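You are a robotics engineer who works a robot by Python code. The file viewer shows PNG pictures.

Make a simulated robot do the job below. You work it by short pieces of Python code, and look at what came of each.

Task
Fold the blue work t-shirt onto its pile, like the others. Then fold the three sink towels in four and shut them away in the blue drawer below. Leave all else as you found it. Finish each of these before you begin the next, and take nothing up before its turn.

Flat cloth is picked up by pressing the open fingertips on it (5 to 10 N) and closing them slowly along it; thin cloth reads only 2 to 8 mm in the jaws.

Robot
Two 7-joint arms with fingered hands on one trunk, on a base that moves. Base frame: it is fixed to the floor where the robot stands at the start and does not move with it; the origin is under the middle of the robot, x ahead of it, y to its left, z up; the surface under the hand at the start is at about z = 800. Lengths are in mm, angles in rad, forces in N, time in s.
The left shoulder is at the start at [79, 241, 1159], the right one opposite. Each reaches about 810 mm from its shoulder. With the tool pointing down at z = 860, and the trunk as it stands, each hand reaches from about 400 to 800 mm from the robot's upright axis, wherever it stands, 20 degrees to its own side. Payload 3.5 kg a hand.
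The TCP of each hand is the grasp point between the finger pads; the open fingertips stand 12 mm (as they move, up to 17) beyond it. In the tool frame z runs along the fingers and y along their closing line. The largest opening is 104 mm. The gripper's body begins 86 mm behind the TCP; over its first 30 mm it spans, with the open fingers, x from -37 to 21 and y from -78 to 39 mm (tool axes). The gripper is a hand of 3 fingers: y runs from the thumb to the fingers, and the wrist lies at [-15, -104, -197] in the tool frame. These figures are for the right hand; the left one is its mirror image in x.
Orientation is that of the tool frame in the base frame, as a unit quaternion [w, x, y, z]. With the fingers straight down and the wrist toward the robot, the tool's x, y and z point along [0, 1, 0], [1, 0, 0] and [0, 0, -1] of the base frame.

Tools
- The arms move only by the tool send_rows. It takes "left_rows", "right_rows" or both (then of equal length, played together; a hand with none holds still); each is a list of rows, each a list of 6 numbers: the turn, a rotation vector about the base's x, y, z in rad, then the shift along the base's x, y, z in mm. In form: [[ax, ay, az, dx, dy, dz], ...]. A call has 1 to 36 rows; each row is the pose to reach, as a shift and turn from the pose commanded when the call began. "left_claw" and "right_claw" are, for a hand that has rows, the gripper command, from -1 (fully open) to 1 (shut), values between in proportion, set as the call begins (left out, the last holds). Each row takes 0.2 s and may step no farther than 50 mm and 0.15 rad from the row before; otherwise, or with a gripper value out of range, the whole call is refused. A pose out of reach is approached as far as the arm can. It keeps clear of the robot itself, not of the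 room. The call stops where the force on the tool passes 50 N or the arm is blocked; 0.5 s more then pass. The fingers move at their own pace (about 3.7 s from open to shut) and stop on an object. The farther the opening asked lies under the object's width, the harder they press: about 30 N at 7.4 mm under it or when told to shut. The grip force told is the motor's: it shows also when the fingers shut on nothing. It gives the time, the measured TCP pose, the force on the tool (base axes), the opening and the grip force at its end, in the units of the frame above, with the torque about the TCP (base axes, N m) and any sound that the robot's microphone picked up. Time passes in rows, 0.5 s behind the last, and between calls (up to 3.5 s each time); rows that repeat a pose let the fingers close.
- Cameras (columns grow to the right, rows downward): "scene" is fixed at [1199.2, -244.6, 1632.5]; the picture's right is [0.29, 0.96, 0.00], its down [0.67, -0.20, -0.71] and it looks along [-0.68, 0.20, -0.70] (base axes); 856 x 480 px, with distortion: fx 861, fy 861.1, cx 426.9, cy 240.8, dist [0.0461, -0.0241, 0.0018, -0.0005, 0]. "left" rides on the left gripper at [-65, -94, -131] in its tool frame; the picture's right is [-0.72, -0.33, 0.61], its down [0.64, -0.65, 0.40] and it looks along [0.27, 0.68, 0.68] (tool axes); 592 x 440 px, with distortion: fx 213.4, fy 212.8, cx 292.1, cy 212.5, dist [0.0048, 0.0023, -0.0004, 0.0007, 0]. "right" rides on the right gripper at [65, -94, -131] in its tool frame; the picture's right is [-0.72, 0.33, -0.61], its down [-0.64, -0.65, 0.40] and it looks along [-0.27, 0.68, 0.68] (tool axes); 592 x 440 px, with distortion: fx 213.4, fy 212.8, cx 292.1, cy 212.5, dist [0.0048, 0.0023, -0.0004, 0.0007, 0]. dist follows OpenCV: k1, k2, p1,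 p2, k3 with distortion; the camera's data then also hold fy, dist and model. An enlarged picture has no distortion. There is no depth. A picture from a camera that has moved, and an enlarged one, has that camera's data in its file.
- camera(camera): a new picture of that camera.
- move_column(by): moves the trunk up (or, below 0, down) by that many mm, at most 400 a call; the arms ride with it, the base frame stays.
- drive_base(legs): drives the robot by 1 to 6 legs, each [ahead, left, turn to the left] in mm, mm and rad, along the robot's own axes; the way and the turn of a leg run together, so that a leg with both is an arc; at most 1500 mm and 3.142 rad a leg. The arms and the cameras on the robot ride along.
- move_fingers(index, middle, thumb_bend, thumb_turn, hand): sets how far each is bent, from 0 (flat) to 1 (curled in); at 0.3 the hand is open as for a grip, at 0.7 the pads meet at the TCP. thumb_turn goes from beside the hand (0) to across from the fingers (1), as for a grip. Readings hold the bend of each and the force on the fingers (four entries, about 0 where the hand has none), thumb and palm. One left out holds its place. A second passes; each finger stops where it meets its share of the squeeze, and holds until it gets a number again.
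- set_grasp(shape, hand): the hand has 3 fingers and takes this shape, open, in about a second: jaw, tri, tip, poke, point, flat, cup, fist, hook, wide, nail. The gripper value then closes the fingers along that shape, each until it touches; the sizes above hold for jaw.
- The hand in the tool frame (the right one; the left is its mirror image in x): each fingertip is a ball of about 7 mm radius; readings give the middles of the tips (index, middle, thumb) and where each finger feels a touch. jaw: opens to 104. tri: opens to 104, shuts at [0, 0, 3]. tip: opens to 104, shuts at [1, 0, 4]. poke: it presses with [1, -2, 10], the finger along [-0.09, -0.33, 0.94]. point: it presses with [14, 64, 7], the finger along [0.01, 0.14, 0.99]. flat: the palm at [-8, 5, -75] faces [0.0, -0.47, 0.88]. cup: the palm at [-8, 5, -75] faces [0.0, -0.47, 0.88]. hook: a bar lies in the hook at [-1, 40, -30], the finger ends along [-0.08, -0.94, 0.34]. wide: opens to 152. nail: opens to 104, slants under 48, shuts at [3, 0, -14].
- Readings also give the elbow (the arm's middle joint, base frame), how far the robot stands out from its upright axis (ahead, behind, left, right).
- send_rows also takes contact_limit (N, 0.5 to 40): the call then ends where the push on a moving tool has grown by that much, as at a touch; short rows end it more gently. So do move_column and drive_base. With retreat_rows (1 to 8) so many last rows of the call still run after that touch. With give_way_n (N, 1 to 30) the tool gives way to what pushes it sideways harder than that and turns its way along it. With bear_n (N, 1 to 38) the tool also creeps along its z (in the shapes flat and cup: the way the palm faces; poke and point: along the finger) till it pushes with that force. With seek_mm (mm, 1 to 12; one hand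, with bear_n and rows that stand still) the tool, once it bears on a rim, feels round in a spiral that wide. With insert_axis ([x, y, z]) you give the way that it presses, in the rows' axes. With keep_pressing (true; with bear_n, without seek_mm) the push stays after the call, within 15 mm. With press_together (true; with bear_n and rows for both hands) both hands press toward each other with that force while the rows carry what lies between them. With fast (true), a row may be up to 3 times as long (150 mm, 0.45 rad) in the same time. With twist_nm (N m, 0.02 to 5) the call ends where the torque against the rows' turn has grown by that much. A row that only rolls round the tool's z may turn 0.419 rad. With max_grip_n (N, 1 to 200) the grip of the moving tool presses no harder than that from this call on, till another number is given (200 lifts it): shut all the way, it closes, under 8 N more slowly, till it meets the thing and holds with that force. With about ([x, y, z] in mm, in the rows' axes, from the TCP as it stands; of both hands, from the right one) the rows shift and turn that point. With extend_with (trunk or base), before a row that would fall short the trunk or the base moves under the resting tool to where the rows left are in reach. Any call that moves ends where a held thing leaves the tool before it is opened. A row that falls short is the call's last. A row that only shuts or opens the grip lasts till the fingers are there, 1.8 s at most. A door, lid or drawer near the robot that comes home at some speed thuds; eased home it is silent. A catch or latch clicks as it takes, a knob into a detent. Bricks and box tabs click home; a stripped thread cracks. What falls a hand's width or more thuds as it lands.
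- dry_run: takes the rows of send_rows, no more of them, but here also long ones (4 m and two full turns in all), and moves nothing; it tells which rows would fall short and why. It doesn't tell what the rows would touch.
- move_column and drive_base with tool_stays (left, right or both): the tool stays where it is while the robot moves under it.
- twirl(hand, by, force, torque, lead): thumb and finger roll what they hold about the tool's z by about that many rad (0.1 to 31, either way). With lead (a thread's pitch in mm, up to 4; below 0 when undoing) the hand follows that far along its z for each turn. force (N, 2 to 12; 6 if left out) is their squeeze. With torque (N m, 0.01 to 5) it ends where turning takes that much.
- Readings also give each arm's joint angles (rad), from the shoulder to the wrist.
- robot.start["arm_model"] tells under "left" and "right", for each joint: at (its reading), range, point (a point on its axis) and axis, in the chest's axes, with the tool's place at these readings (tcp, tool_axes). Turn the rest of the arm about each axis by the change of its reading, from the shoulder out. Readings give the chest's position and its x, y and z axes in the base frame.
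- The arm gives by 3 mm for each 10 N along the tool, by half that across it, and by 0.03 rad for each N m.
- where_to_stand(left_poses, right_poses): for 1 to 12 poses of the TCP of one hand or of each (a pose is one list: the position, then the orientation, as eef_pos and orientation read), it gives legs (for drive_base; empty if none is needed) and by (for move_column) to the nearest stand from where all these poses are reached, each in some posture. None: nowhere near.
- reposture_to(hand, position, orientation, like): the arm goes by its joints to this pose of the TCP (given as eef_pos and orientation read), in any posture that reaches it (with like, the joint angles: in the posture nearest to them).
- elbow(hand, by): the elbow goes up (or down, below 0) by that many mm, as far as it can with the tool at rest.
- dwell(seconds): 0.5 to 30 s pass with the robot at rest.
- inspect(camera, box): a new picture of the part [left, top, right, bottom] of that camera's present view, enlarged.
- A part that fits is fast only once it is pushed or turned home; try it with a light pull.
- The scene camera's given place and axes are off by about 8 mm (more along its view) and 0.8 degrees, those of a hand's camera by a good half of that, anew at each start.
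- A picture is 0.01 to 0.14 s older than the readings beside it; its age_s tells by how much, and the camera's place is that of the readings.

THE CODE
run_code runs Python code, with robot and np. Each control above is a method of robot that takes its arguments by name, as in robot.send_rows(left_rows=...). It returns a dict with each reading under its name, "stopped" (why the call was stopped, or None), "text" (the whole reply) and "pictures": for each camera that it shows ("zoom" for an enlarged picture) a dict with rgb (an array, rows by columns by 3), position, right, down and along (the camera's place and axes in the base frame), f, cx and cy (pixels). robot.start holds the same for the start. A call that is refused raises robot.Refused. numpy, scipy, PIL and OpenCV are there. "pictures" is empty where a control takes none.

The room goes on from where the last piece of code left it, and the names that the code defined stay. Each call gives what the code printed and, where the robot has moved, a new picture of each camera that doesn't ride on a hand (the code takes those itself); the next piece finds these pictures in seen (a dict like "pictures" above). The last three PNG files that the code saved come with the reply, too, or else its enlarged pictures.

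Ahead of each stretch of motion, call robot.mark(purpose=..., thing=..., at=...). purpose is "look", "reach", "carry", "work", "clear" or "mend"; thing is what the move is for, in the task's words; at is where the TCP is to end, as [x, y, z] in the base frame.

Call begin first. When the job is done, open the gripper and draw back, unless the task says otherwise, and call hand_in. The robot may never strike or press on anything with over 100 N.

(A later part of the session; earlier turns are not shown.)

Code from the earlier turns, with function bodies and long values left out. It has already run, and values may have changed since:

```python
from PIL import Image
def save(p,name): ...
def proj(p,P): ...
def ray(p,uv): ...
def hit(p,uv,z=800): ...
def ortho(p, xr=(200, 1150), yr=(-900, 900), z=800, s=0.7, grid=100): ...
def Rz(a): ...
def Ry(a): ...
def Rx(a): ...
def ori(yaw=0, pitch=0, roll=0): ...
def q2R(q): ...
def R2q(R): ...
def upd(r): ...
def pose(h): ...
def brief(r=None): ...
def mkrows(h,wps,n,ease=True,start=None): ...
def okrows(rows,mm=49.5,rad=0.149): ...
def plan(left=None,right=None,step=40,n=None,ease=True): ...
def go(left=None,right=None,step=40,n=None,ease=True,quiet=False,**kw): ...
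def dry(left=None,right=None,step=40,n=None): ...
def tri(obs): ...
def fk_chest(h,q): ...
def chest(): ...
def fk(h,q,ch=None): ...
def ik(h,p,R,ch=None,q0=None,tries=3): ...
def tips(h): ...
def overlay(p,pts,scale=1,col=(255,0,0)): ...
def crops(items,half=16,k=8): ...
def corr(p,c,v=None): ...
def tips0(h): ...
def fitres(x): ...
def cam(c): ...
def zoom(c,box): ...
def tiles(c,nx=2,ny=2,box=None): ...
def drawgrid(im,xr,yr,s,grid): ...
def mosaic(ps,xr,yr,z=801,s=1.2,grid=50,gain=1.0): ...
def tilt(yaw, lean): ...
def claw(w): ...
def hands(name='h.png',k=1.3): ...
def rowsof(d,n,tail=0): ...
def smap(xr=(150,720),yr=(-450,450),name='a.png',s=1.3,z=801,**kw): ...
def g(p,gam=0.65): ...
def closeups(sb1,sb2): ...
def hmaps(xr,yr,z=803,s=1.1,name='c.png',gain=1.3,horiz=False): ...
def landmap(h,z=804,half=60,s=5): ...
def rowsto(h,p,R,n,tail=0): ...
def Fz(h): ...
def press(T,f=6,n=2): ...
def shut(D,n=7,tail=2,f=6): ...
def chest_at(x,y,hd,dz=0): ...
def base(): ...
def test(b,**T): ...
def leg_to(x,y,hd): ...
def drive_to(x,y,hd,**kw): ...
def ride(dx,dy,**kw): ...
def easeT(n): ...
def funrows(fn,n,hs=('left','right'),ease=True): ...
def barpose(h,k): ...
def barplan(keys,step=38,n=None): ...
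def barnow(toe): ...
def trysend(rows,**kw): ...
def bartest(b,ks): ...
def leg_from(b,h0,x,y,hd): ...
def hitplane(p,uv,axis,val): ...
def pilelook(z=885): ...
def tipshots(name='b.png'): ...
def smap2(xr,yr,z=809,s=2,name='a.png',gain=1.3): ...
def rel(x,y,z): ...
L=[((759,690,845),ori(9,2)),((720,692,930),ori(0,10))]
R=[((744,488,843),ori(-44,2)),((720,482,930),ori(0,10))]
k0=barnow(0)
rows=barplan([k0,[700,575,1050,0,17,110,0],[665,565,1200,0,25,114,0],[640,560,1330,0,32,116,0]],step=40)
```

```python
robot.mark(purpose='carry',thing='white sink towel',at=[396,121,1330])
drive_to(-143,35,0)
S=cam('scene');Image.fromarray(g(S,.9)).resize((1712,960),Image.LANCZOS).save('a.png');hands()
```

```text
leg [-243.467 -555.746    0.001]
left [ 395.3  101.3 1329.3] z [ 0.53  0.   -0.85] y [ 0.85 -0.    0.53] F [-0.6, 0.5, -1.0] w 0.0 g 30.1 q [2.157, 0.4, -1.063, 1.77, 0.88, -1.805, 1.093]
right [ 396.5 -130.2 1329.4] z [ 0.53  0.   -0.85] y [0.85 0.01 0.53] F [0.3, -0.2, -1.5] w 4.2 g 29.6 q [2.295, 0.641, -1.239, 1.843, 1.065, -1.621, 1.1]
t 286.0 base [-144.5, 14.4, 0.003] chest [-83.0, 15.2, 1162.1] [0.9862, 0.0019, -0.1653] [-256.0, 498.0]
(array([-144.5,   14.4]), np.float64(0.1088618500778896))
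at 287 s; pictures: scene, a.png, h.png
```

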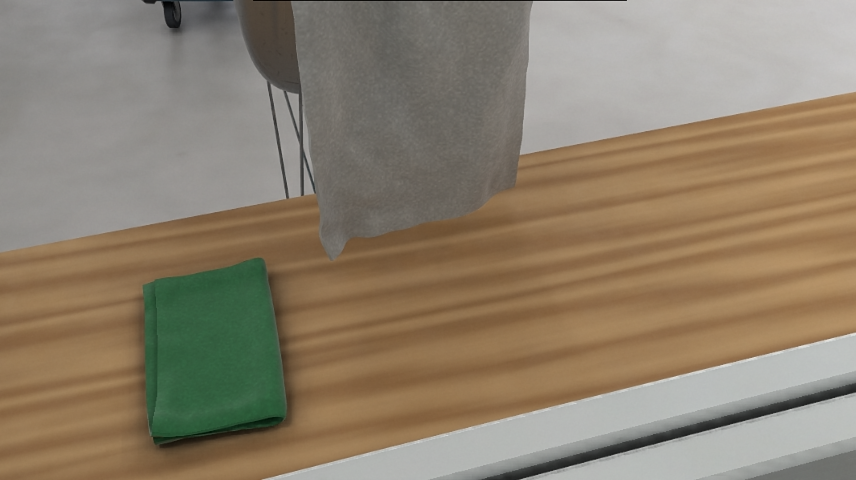

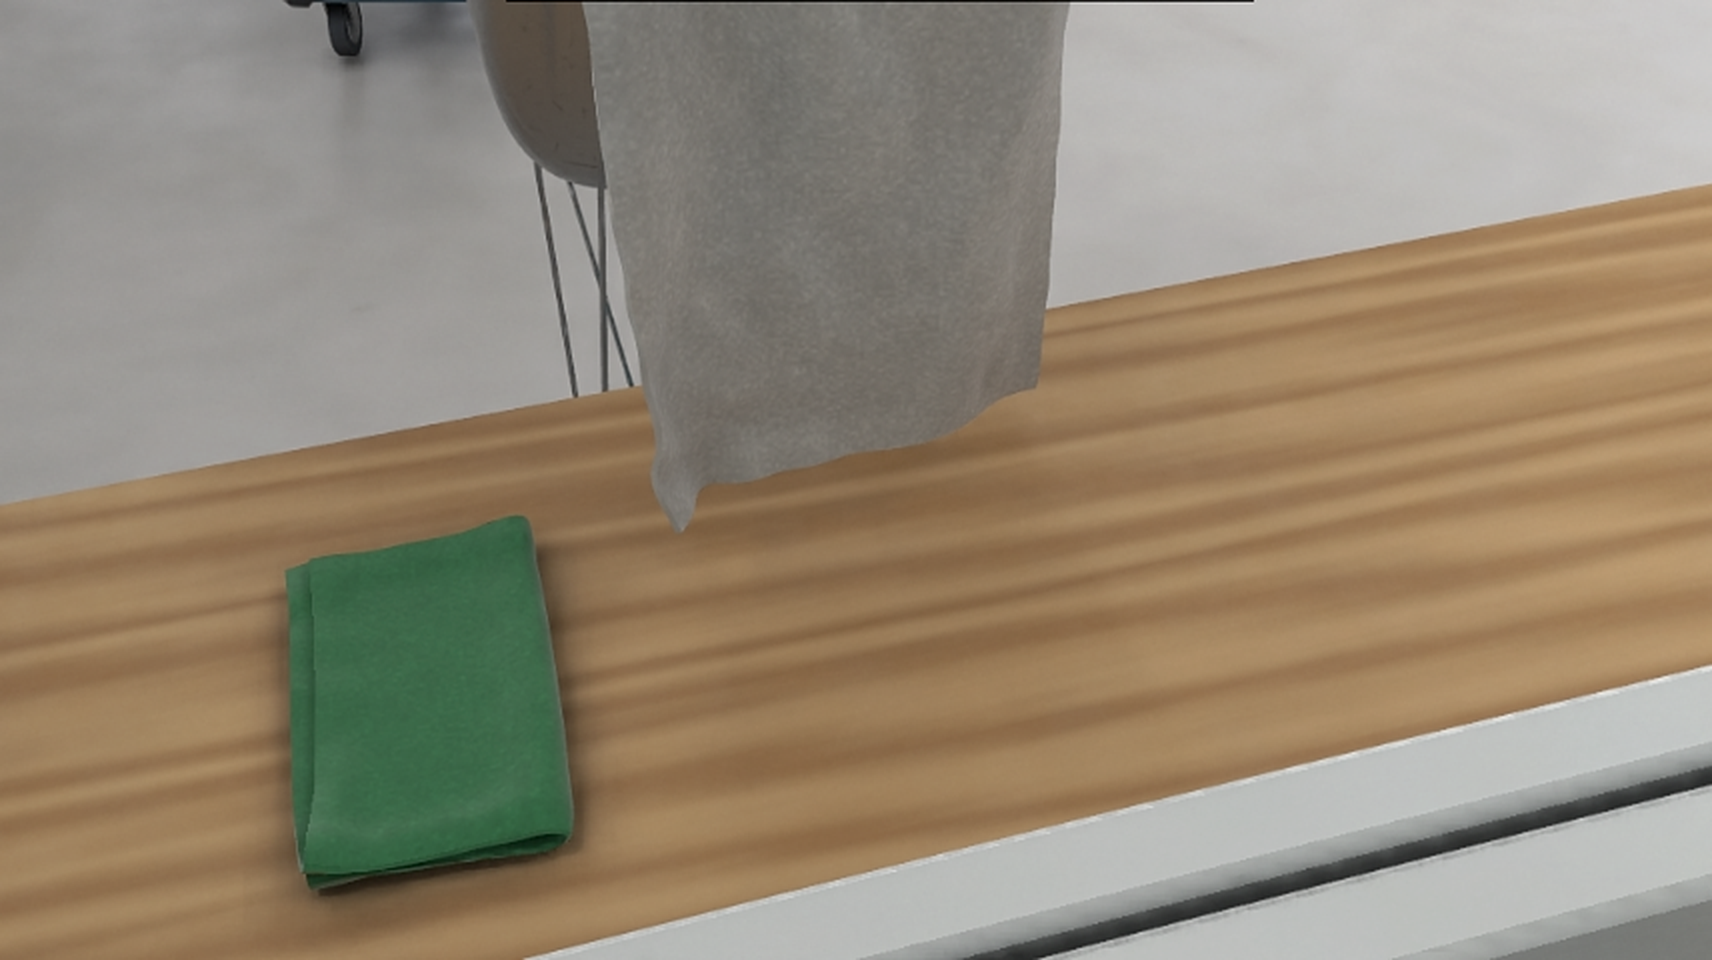

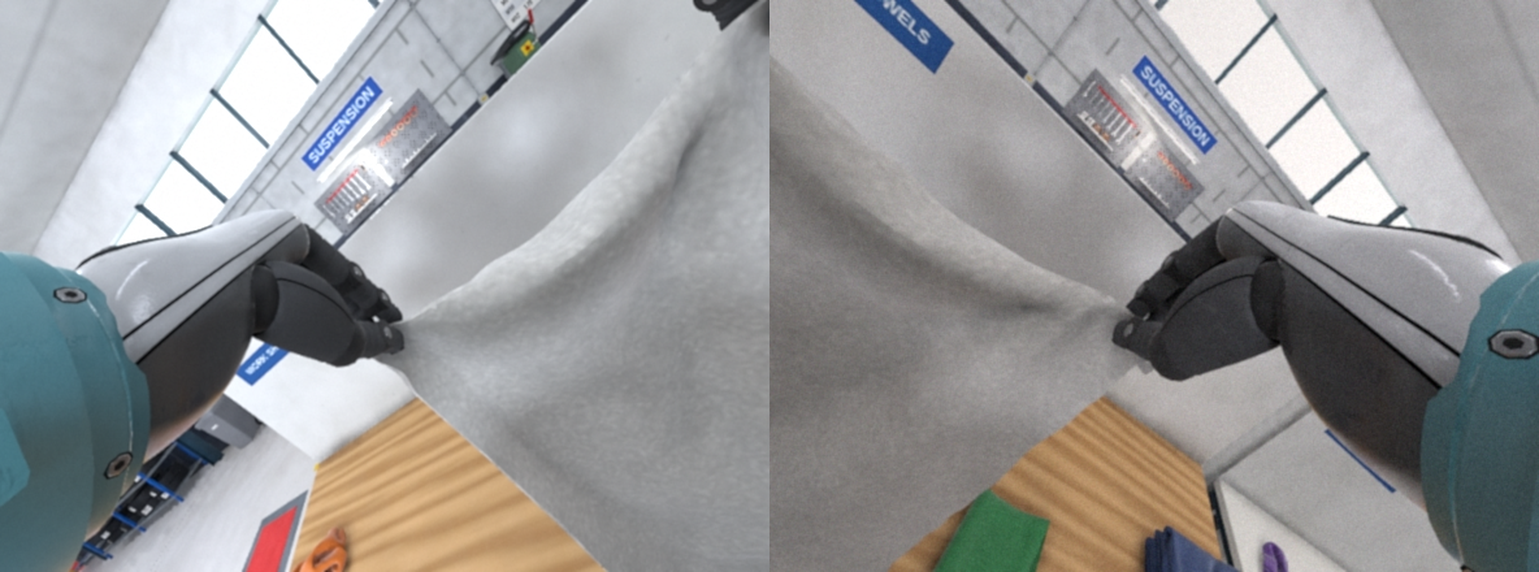

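```python
S=cam('scene')
for uv in [(341,265),(349,243),(327,240),(400,232),(470,217),(517,193),(297,5),(534,5)]:
    print(uv,[np.round(hitplane(S,(uv[0]-8*0,uv[1]),0,x)) for x in (380,400,420)])
# from the 2x image: coordinates halved
Z=zoom('scene',[280,120,560,280]);Image.fromarray(g(Z,.8)).save('a.png')
print(S['rgb'].shape)
a=zoom('left',[300,0,592,300]);b=zoom('right',[0,0,292,300])
Image.fromarray(np.hstack([g(a,.9),g(b,.9)])).save('b.png')
```

```text
(341, 265) [array([ 380., -124.,  797.]), array([ 400., -127.,  818.]), array([ 420., -130.,  838.])]
(349, 243) [array([ 380., -111.,  834.]), array([ 400., -114.,  854.]), array([ 420., -117.,  874.])]
(327, 240) [array([ 380., -139.,  847.]), array([ 400., -141.,  867.]), array([ 420., -144.,  886.])]
(400, 232) [array([380., -42., 835.]), array([400., -47., 854.]), array([420., -52., 874.])]
(470, 217) [array([380.,  56., 835.]), array([400.,  48., 855.]), array([420.,  41., 875.])]
(517, 193) [array([380., 121., 862.]), array([400., 112., 881.]), array([420., 103., 900.])]
(297, 5) [array([ 380., -141., 1181.]), array([ 400., -143., 1192.]), array([ 420., -146., 1203.])]
(534, 5) [array([ 380.,  120., 1138.]), array([ 400.,  111., 1150.]), array([ 420.,  102., 1163.])]
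(480, 856, 3)
at 289 s; pictures: a.png, b.png
```

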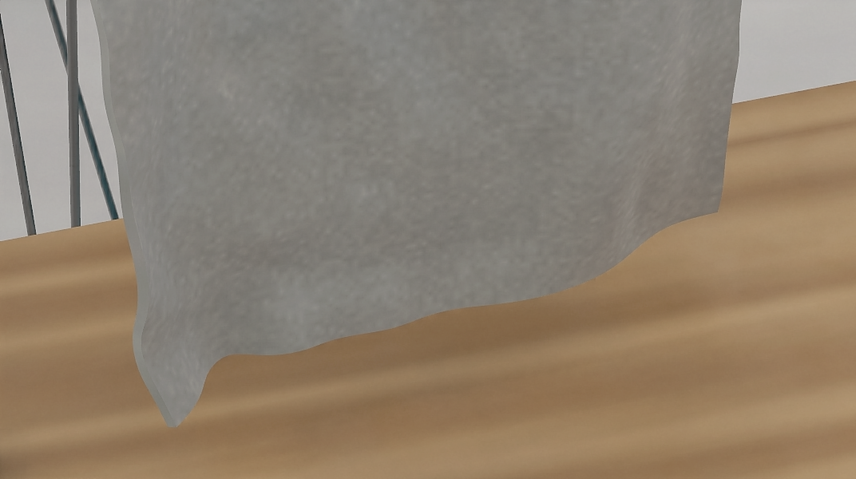

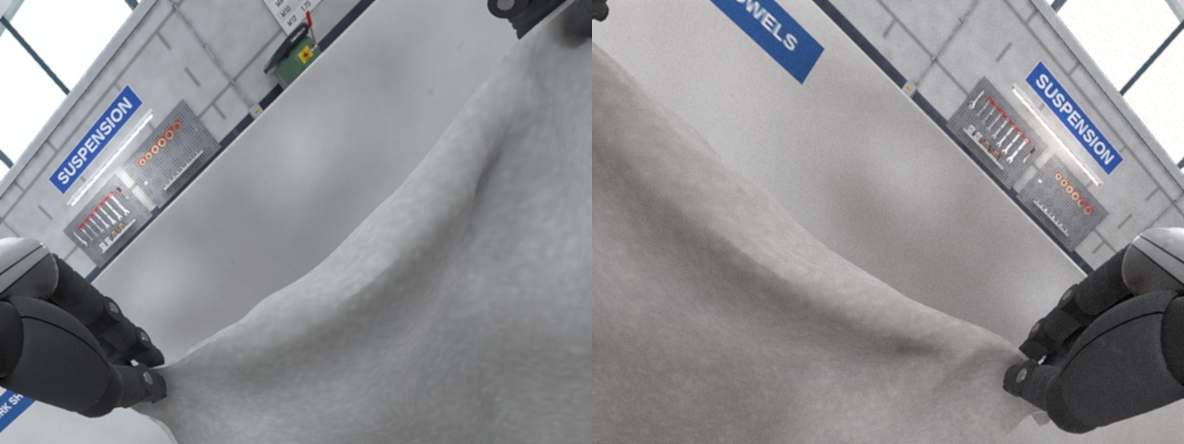

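```python
k0=barnow(0);print(np.round(k0,1))
for pit in (0,10,20,28):
  for x,z in((190,1300),(190,1235)):
    test((-144.5,14.4,0),left=[barpose('left',[x,0,z,0,pit,120,0])],right=[barpose('right',[x,0,z,0,pit,120,0])])
for pit in (10,20):
    rows=barplan([k0,[290,0,1325,0,pit+6,119,0],[190,0,1305,0,pit,120,0],[185,0,1240,0,pit,120,0],[280,0,1240,0,pit,120,0],[385,0,1250,0,22,120,0]])
    print(len(rows['left_rows']),robot.dry_run(**rows)['text'][:600])
```

```text
[ 395.9  -14.4 1329.4    0.3   32.   115.8    0. ]
(-144.5, 14.4, 0)
   l 0 [ 2.53  0.51 -1.13  1.88  1.88 -2.01  1.47]
   r 0 [ 2.55  0.61 -1.15  1.92  1.9  -2.    1.41]
(-144.5, 14.4, 0)
   l 0 [ 2.34  0.53 -1.06  2.12  1.81 -2.01  1.64]
   r 0 [ 2.38  0.65 -1.09  2.16  1.85 -1.96  1.56]
(-144.5, 14.4, 0)
   l 0 [ 2.53  0.52 -1.08  2.02  1.77 -2.01  1.53]
   r 0 [ 2.55  0.63 -1.1   2.05  1.79 -1.99  1.47]
(-144.5, 14.4, 0)
   l 0 [ 2.37  0.53 -1.04  2.25  1.72 -2.01  1.7 ]
   r 0 [ 2.39  0.66 -1.05  2.29  1.75 -1.97  1.63]
(-144.5, 14.4, 0)
   l 0 [ 2.54  0.53 -1.06  2.15  1.66 -2.01  1.6 ]
   r 0 [ 2.58  0.66 -1.1   2.19  1.7  -1.95  1.53]
(-144.5, 14.4, 0)
   l 0 [ 2.41  0.54 -1.06  2.38  1.63 -2.01  1.78]
   r 0 [ 2.43  0.67 -1.06  2.42  1.66 -1.96  1.71]
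(-144.5, 14.4, 0)
   l 0 [ 2.56  0.54 -1.06  2.26  1.58 -2.01  1.65]
   r 0 [ 2.56  0.66 -1.05  2.3   1.61 -1.98  1.59]
(-144.5, 14.4, 0)
   l 0 [ 2.46  0.53 -1.09  2.48  1.55 -2.01  1.86]
   r 3 [ 2.6   0.71 -1.2   2.51  1.61 -1.85  1.77]
15 every row is in reach
left fingertips at the last pose, as now bent (base frame): [[392.0, 113.0, 1247.0], [390.0, 131.0, 1248.0], [379.0, 120.0, 1243.0]]
right fingertips at the last pose, as now bent (base frame): [[397.0, -115.0, 1250.0], [391.0, -130.0, 1250.0], [380.0, -115.0, 1247.0]]
15 every row is in reach
left fingertips at the last pose, as now bent (base frame): [[392.0, 113.0, 1247.0], [390.0, 131.0, 1248.0], [379.0, 120.0, 1243.0]]
right fingertips at the last pose, as now bent (base frame): [[397.0, -115.0, 1250.0], [391.0, -130.0, 1250.0], [380.0, -115.0, 1247.0]]
at 289 s; pictures: scene
```

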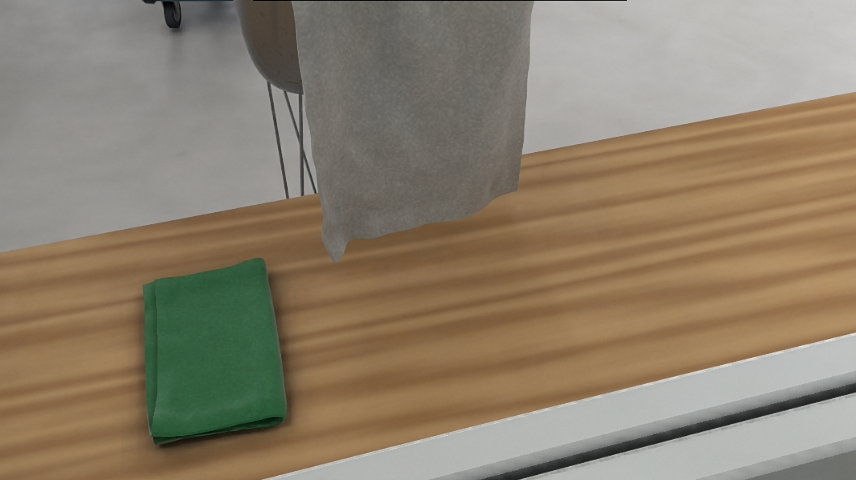

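```python
robot.mark(purpose='work',thing='white sink towel',at=[425,122,1225])
rows=barplan([k0,[290,-8,1327,0,22,118,0],[195,0,1308,0,13,120,0],[185,0,1240,0,12,121,0],[280,0,1228,0,15,122,0],[425,0,1222,0,22,122,0]],n=22)
r=trysend(rows)
Z=zoom('scene',[230,0,630,300]);Image.fromarray(g(Z,.8)).save('a.png');hands()
```

```text
left [ 425.4  121.6 1221.6] z [ 0.38  0.   -0.93] y [0.93 0.   0.38] F [-1.5, 0.1, -0.7] w 0.0 g 30.4 q [2.262, 0.565, -1.511, 1.84, 1.103, -1.48, 1.283]
right [ 424.9 -121.9 1222. ] z [ 0.37  0.   -0.93] y [ 0.93 -0.    0.37] F [-0.4, 1.0, -2.1] w 1.3 g 30.1 q [2.264, 0.663, -1.51, 1.88, 1.119, -1.457, 1.234]
t 293.9 base [-144.6, 14.2, 0.003] chest [-83.4, 15.1, 1162.9] [0.9864, 0.0019, -0.1645] [-256.0, 498.0]
at 294 s; pictures: scene, a.png, h.png
```

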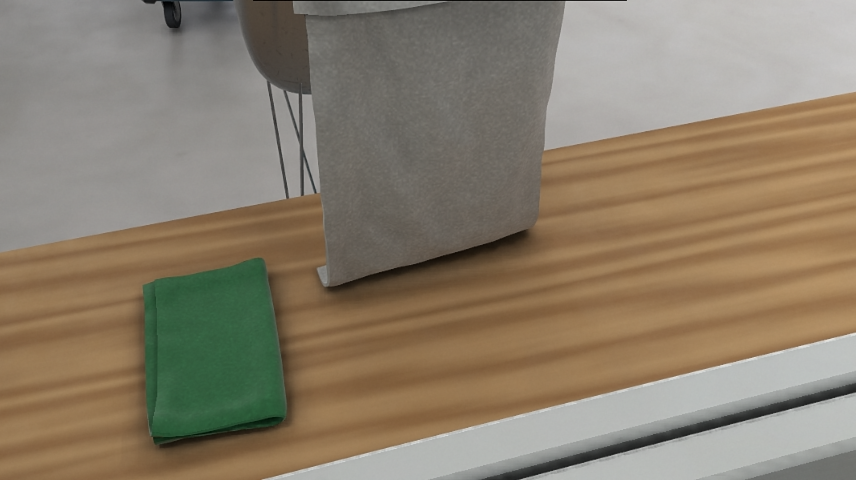

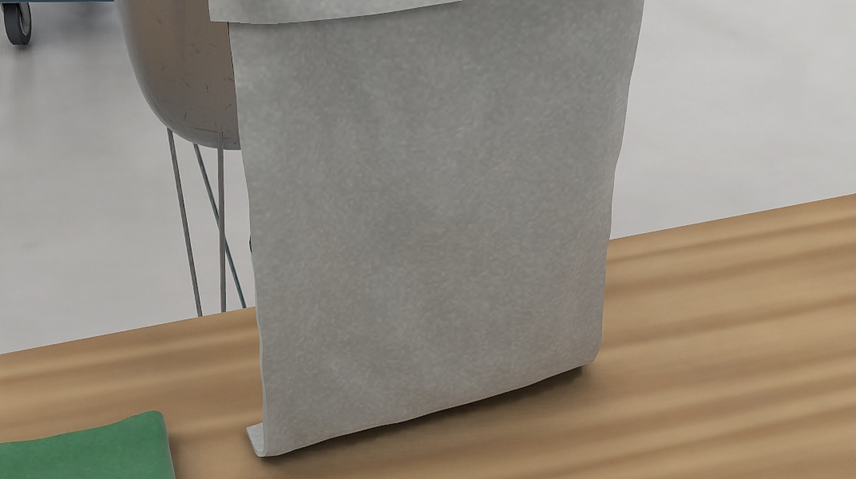

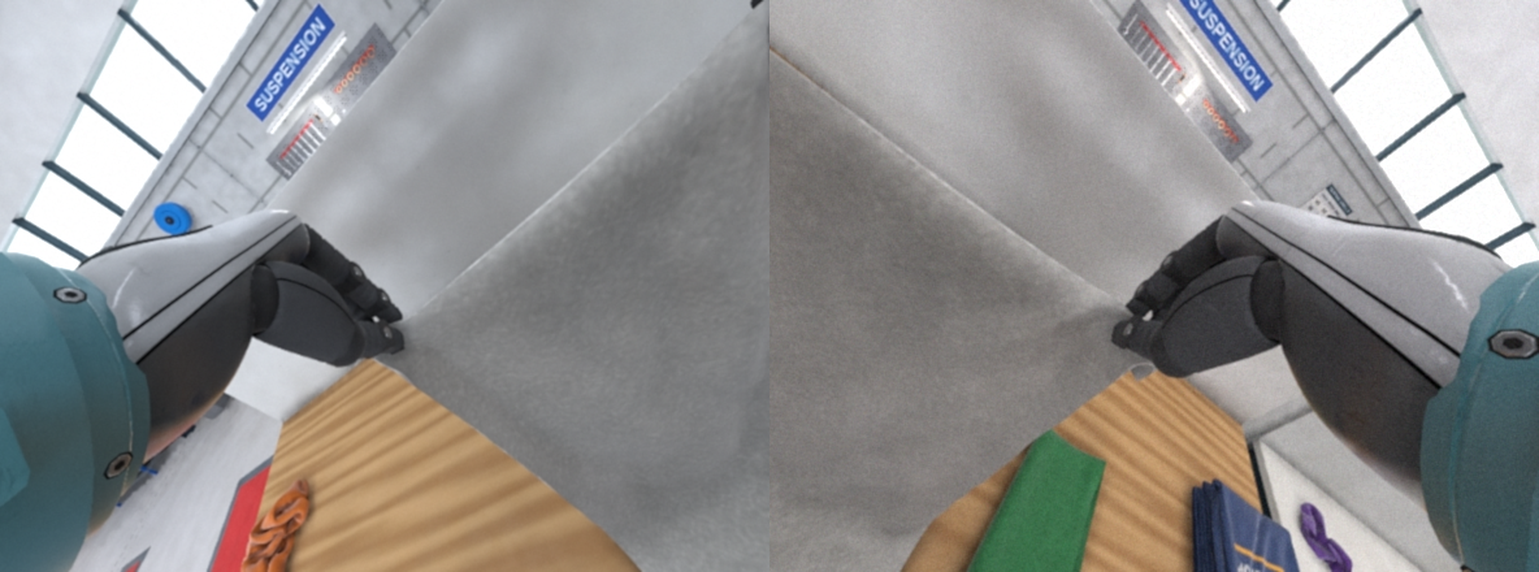

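```python
S=cam('scene')
print(np.round(hit(S,(317,268),804)),np.round(hit(S,(326,287),806)),np.round(hit(S,(530,231),812)))
for uv in [(294,13),(340,14),(400,9),(445,2)]:
    print(uv,[np.round(hitplane(S,uv,0,x)) for x in (435,445,455)])
Z=zoom('scene',[280,0,580,100]);Image.fromarray(g(Z,.8)).save('a.png');tipshots()
```

```text
[ 383. -157.  804.] [ 422. -152.  806.] [406. 134. 812.]
(294, 13) [array([ 435., -152., 1203.]), array([ 445., -153., 1209.]), array([ 455., -154., 1215.])]
(340, 14) [array([ 435., -108., 1195.]), array([ 445., -110., 1201.]), array([ 455., -111., 1207.])]
(400, 9) [array([ 435.,  -48., 1191.]), array([ 445.,  -50., 1196.]), array([ 455.,  -53., 1202.])]
(445, 2) [array([ 435.,   -1., 1191.]), array([ 445.,   -5., 1197.]), array([ 455.,   -8., 1202.])]
at 296 s; pictures: a.png, b.png
```

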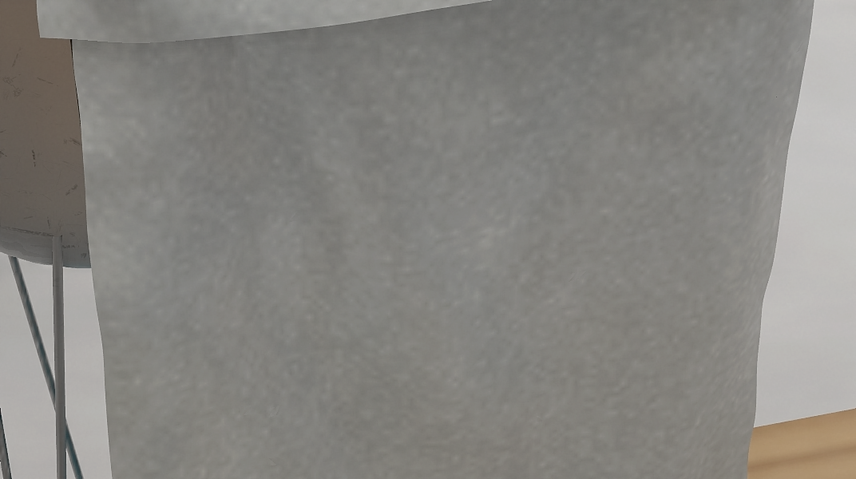

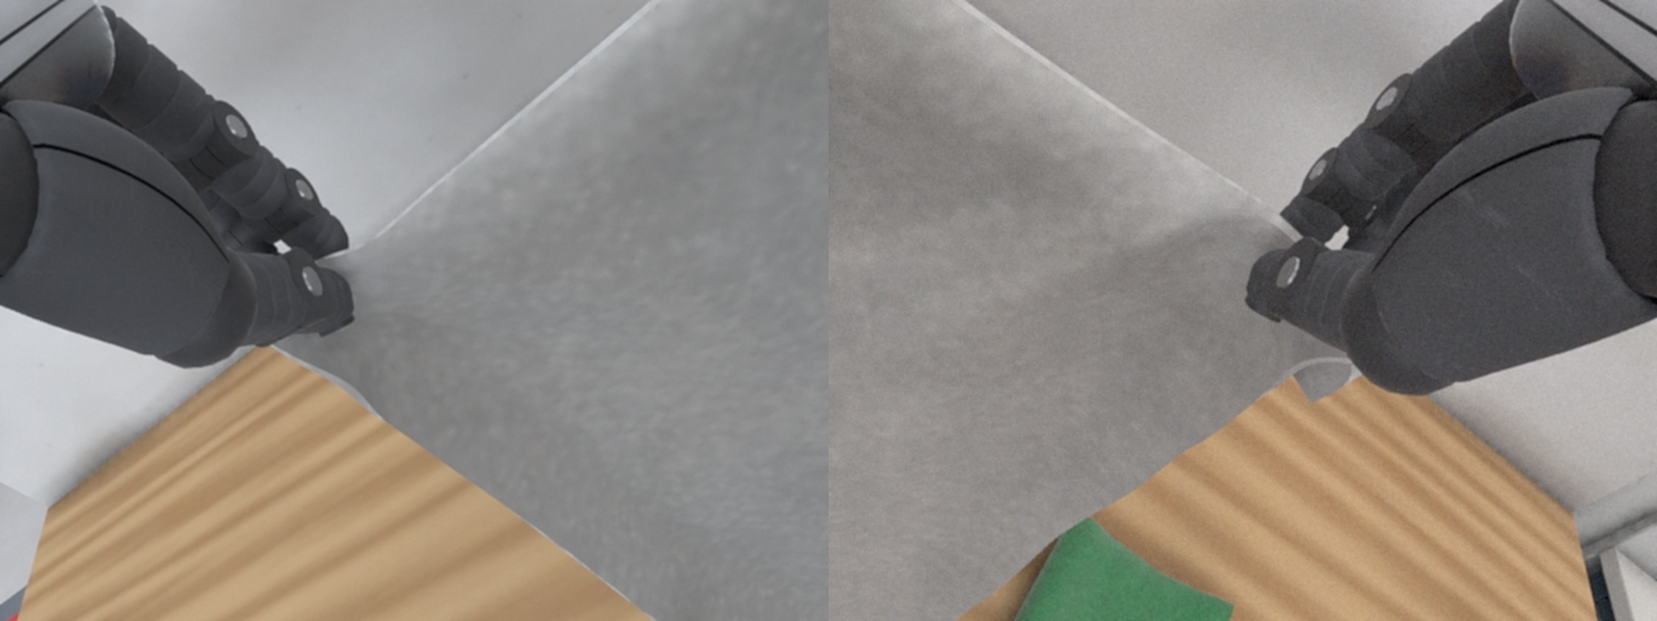

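```python
robot.mark(purpose='work',thing='white sink towel',at=[465,118,915])
k0=barnow(0)
rows=barplan([k0,[485,0,1170,0,20,121,0],[560,0,1100,0,17,121,0],[618,0,1040,0,14,121,0],[548,0,985,0,12,121,0],[470,0,915,0,8,121,0]],n=17)
r=trysend(rows)
smap2((300,680),(-220,220),z=805);hmaps((300,680),(-220,220),horiz=True,s=1.5)
```

```text
left [470.6 121.6 915.4] z [ 0.14  0.   -0.99] y [ 0.99 -0.    0.14] F [0.0, 0.0, 0.2] w 0.0 g 29.7 q [1.735, 0.513, -1.768, 1.707, 0.744, -1.166, 1.442]
right [ 469.9 -120.8  915.5] z [ 0.14 -0.   -0.99] y [ 0.99 -0.    0.14] F [0.6, 1.0, -0.4] w 1.0 g 29.5 q [1.719, 0.607, -1.747, 1.752, 0.731, -1.148, 1.403]
t 300.2 base [-144.6, 14.2, 0.003] chest [-82.9, 15.2, 1161.3] [0.9861, 0.0019, -0.166] [-256.0, 498.0]
at 300 s; pictures: scene, a.png, c.png
```

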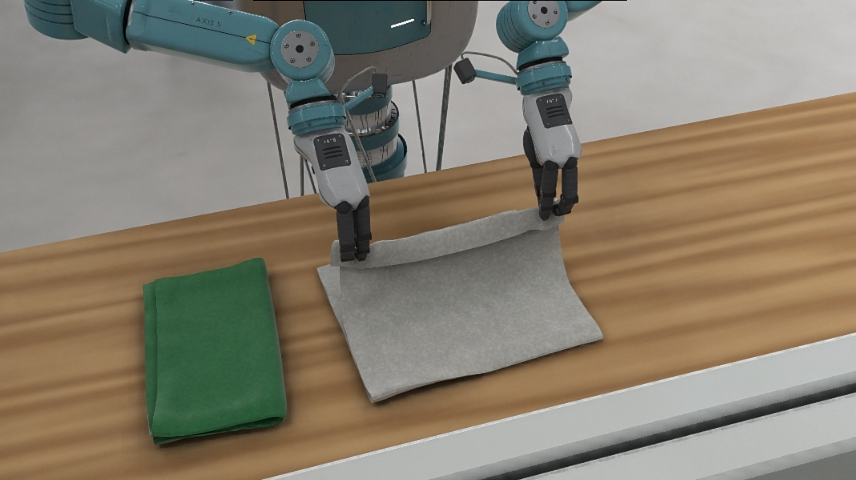

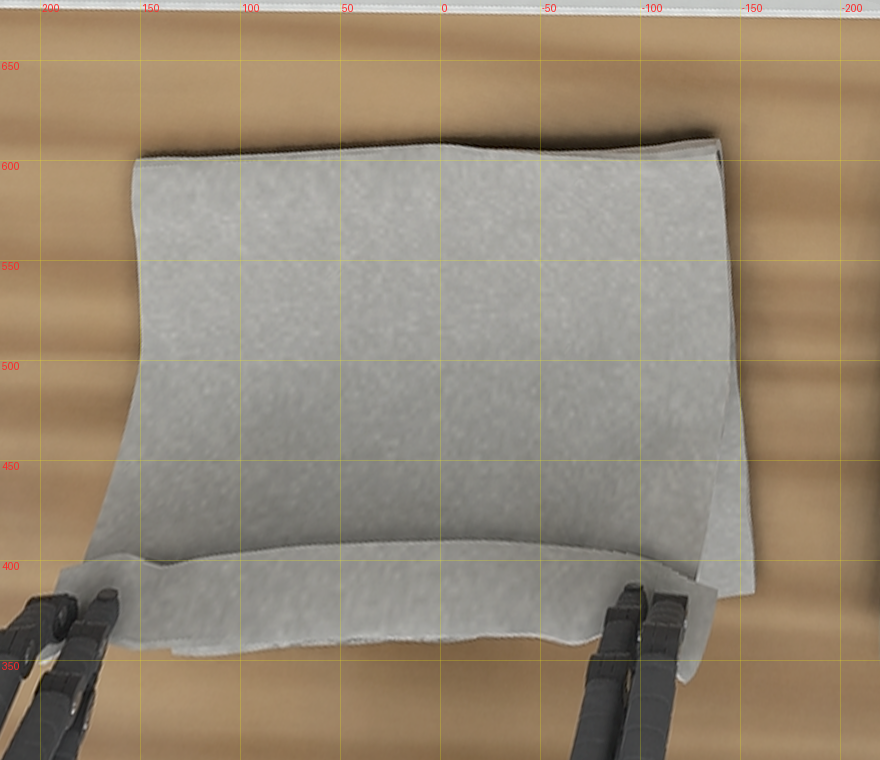

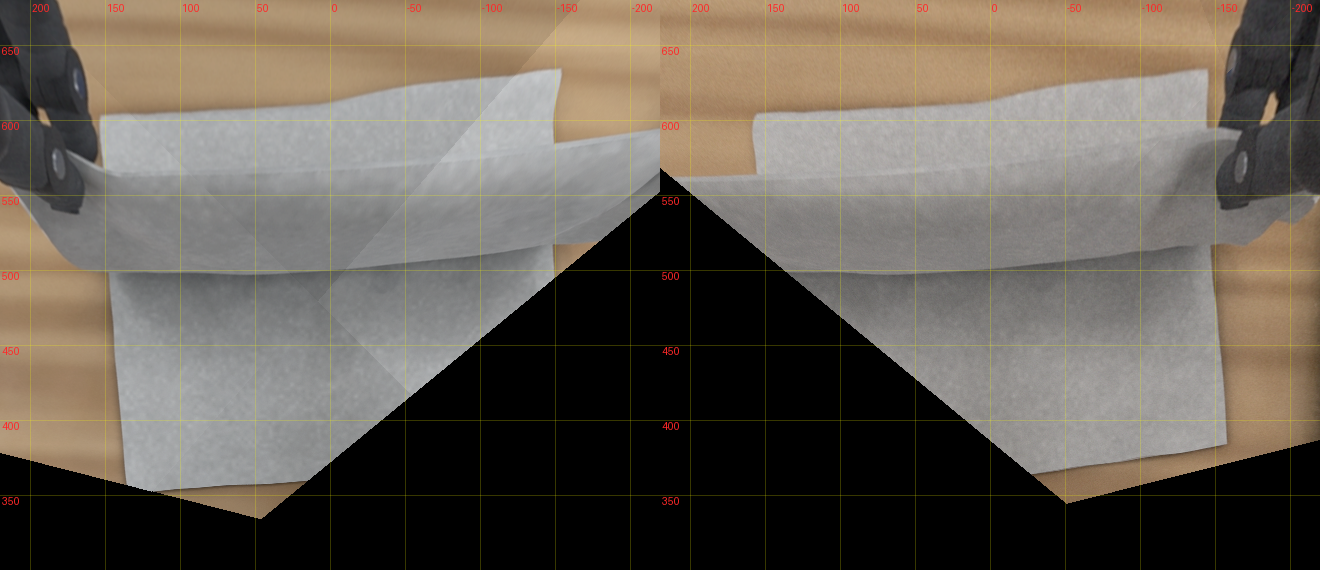

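```python
robot.mark(purpose='work',thing='white sink towel',at=[383,118,828])
k0=barnow(0)
rows=barplan([k0,[425,-3,872,5,20,121,0],[398,-4,828,7.2,30,121,0]],n=7)
r=trysend(rows)
robot.mark(purpose='clear',thing='white sink towel',at=[383,118,828])
r=upd(robot.send_rows(left_rows=rowsof([0,0,0],1),right_rows=rowsof([0,0,0],1),left_claw=claw(24),right_claw=claw(24)));brief(r)
smap2((300,680),(-220,220),z=809);tipshots()
```

```text
left [382.3 115.  828.8] z [ 0.5   0.06 -0.86] y [0.86 0.11 0.5 ] F [0.4, 1.4, -0.2] w 0.0 g 29.7 q [1.431, 0.447, -2.005, 1.995, -0.052, -1.646, 2.016]
right [ 413.3 -123.9  827.8] z [ 0.5   0.06 -0.87] y [0.86 0.11 0.5 ] F [0.3, 0.8, -0.5] w 1.0 g 30.3 q [1.356, 0.74, -1.874, 1.988, -0.223, -1.164, 1.817]
t 302.1 base [-144.6, 14.2, 0.003] chest [-82.9, 15.2, 1161.6] [0.9862, 0.0019, -0.1658] [-256.0, 498.0]
left [382.3 115.  828.8] z [ 0.5   0.06 -0.87] y [0.86 0.1  0.5 ] F [-0.1, 1.1, -0.5] w 23.0 g 0.1 q [1.431, 0.447, -2.005, 1.995, -0.051, -1.646, 2.016]
right [ 413.1 -124.   827.8] z [ 0.49  0.06 -0.87] y [0.86 0.11 0.5 ] F [0.4, 0.4, -0.7] w 22.4 g 0.1 q [1.356, 0.742, -1.874, 1.99, -0.223, -1.162, 1.815]
t 303.4 base [-144.6, 14.2, 0.003] chest [-82.9, 15.2, 1161.5] [0.9862, 0.0019, -0.1658] [-256.0, 498.0]
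at 303 s; pictures: scene, a.png, b.png
```

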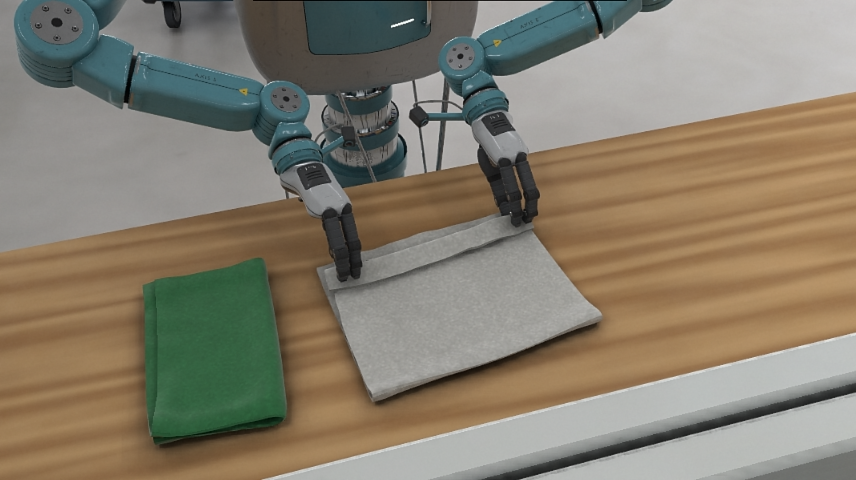

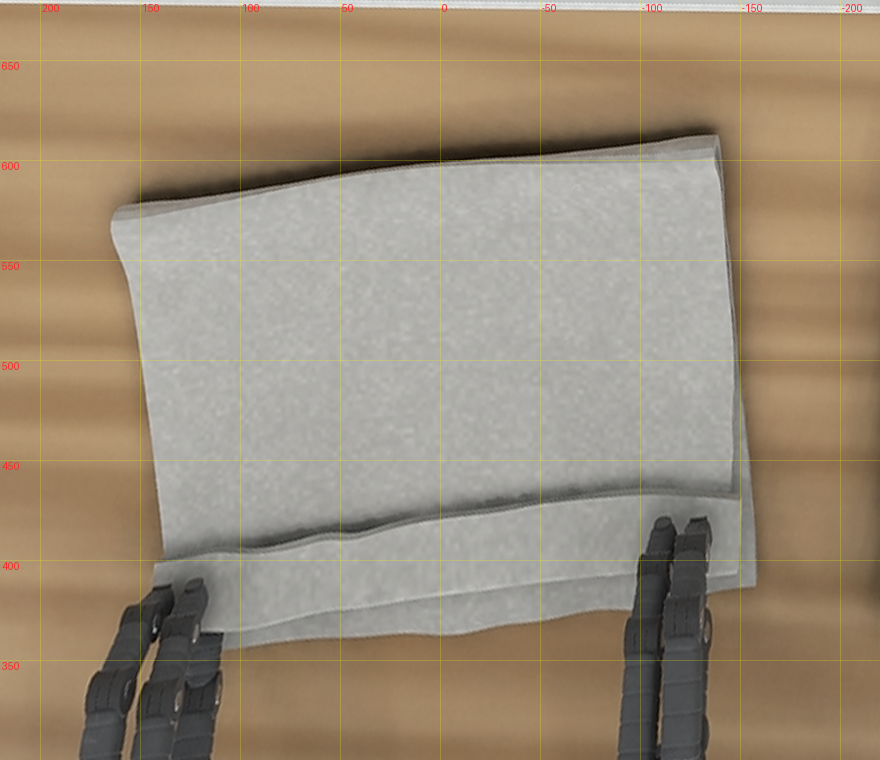

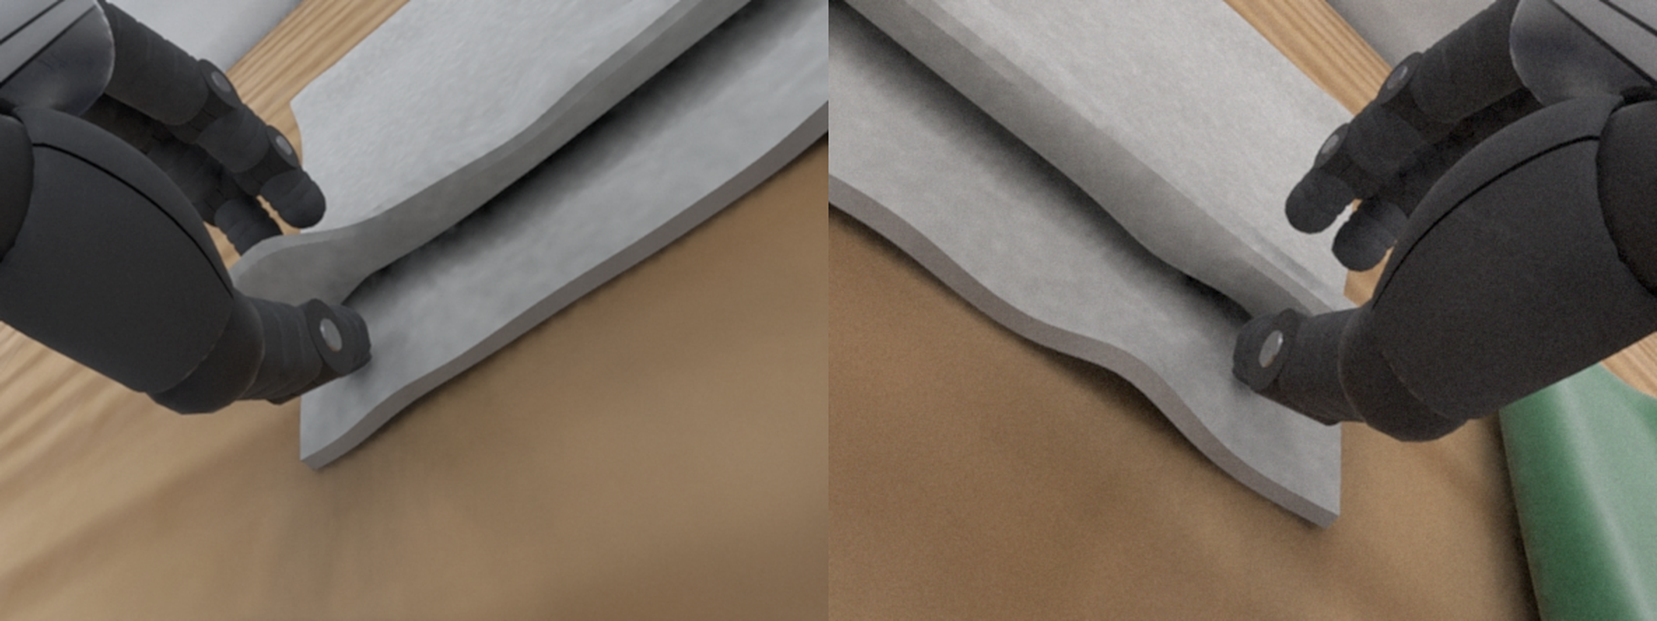

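```python
robot.mark(purpose='reach',thing='white sink towel',at=[412,96,850])
k0=barnow(0)
rows=barplan([k0,[390,-4,858,7,18,118,0],[405,-3,868,7,-5,108,0],[423,-1,850,7,-20,100,0]],n=9)
r=robot.dry_run(**rows);print(r['text'][:400])
r=trysend(rows,left_claw=claw(56),right_claw=claw(56))
print(tips('left'),tips('right'))
smap2((300,680),(-220,220),z=812);hands()
```

```text
every row is in reach
left fingertips at the last pose, as now bent (base frame): [[428.0, 95.0, 839.0], [427.0, 112.0, 839.0], [390.0, 96.0, 854.0]]
right fingertips at the last pose, as now bent (base frame): [[451.0, -93.0, 839.0], [453.0, -110.0, 839.0], [415.0, -103.0, 853.0]]
left [411.1  99.5 849.5] z [-0.34 -0.03 -0.94] y [ 0.93  0.12 -0.34] F [0.4, 0.8, 1.5] w 54.1 g 0.1 q [1.587, 0.37, -1.639, 1.442, 1.157, -1.337, 1.255]
right [ 435.6 -100.4  849.7] z [-0.34 -0.04 -0.94] y [ 0.93  0.11 -0.34] F [0.4, 0.8, 1.1] w 54.7 g 0.1 q [1.679, 0.415, -1.777, 1.347, 1.332, -1.14, 0.895]
t 306.2 base [-144.6, 14.2, 0.003] chest [-82.9, 15.2, 1161.5] [0.9862, 0.0019, -0.1658] [-256.0, 498.0]
[[442.9235  97.486  832.9099]
 [441.3362 114.5113 834.1255]
 [376.7374  95.3075 859.0458]] [[ 466.4444  -90.8739  833.7856]
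 [ 468.7121 -108.0254  833.9401]
 [ 401.252  -105.2179  858.7961]]
at 306 s; pictures: scene, a.png, h.png
```

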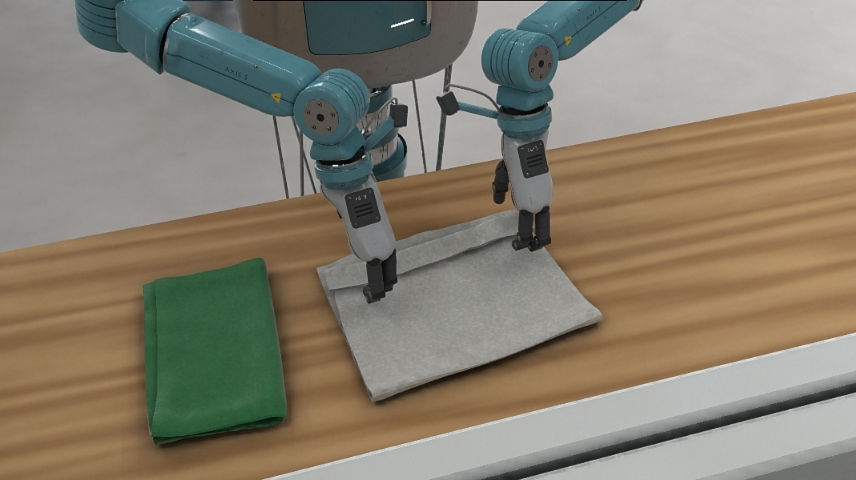

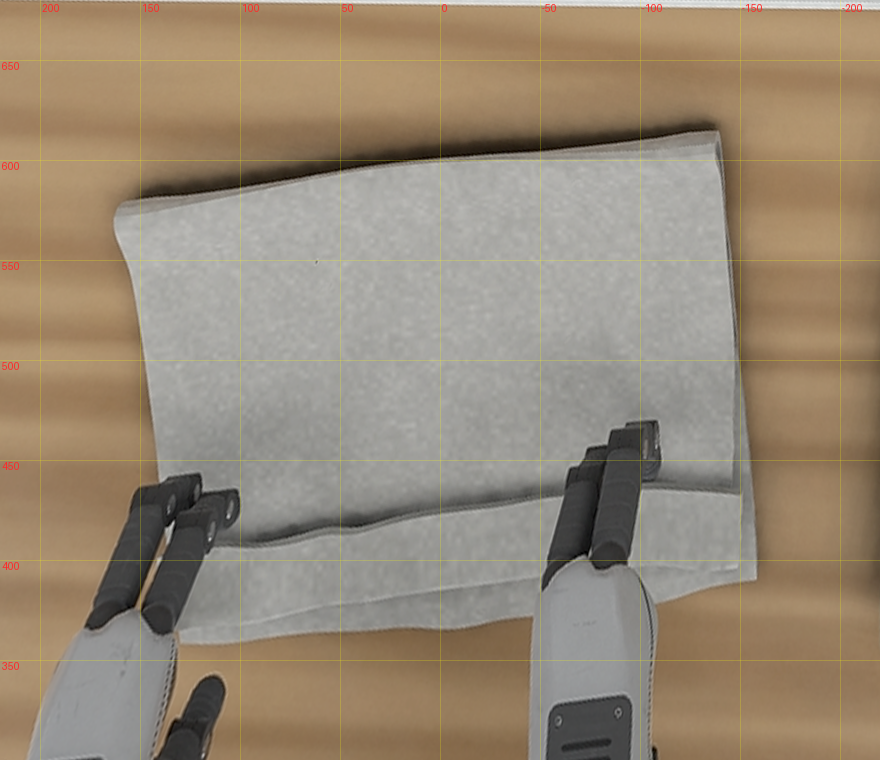

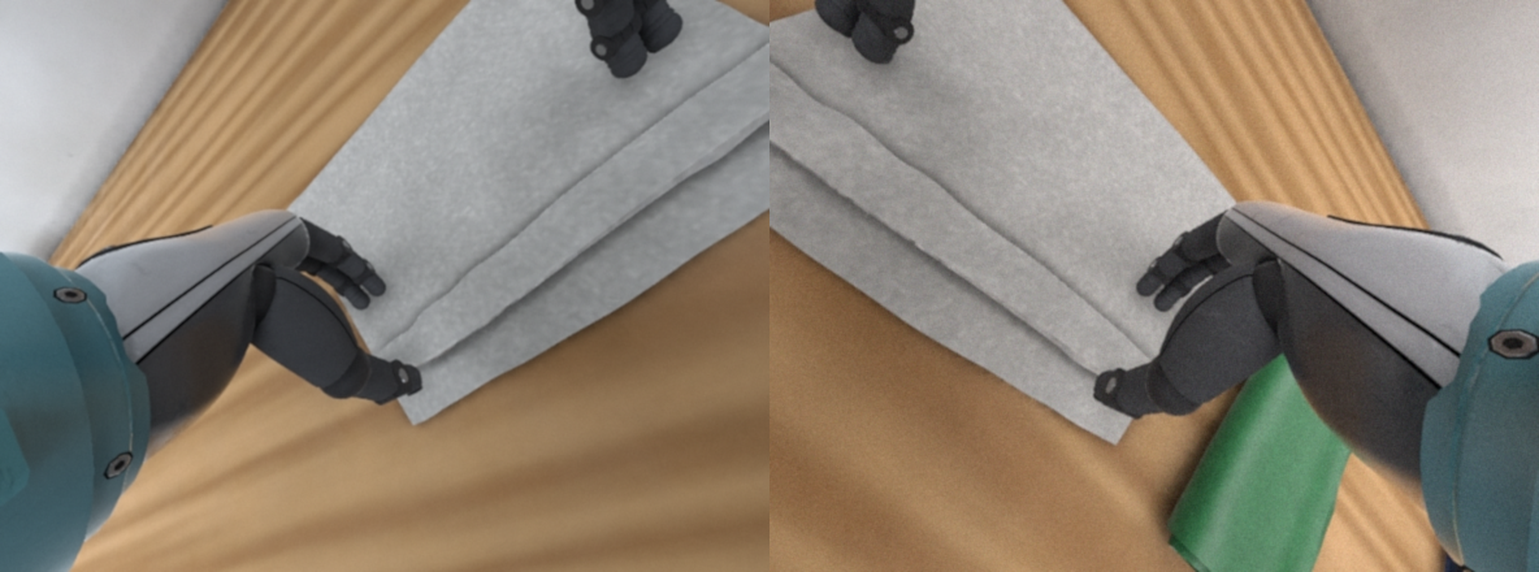

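```python
smap2((340,480),(-180,170),z=816,s=3.5);hmaps((340,480),(-180,170),z=816,s=3.5)
print(cam('left')['position'],cam('right')['position'])
```

```text
[ 374.1668   26.7324 1008.0954] [ 391.1499  -44.191  1001.3471]
at 306 s; pictures: a.png, c.png
```

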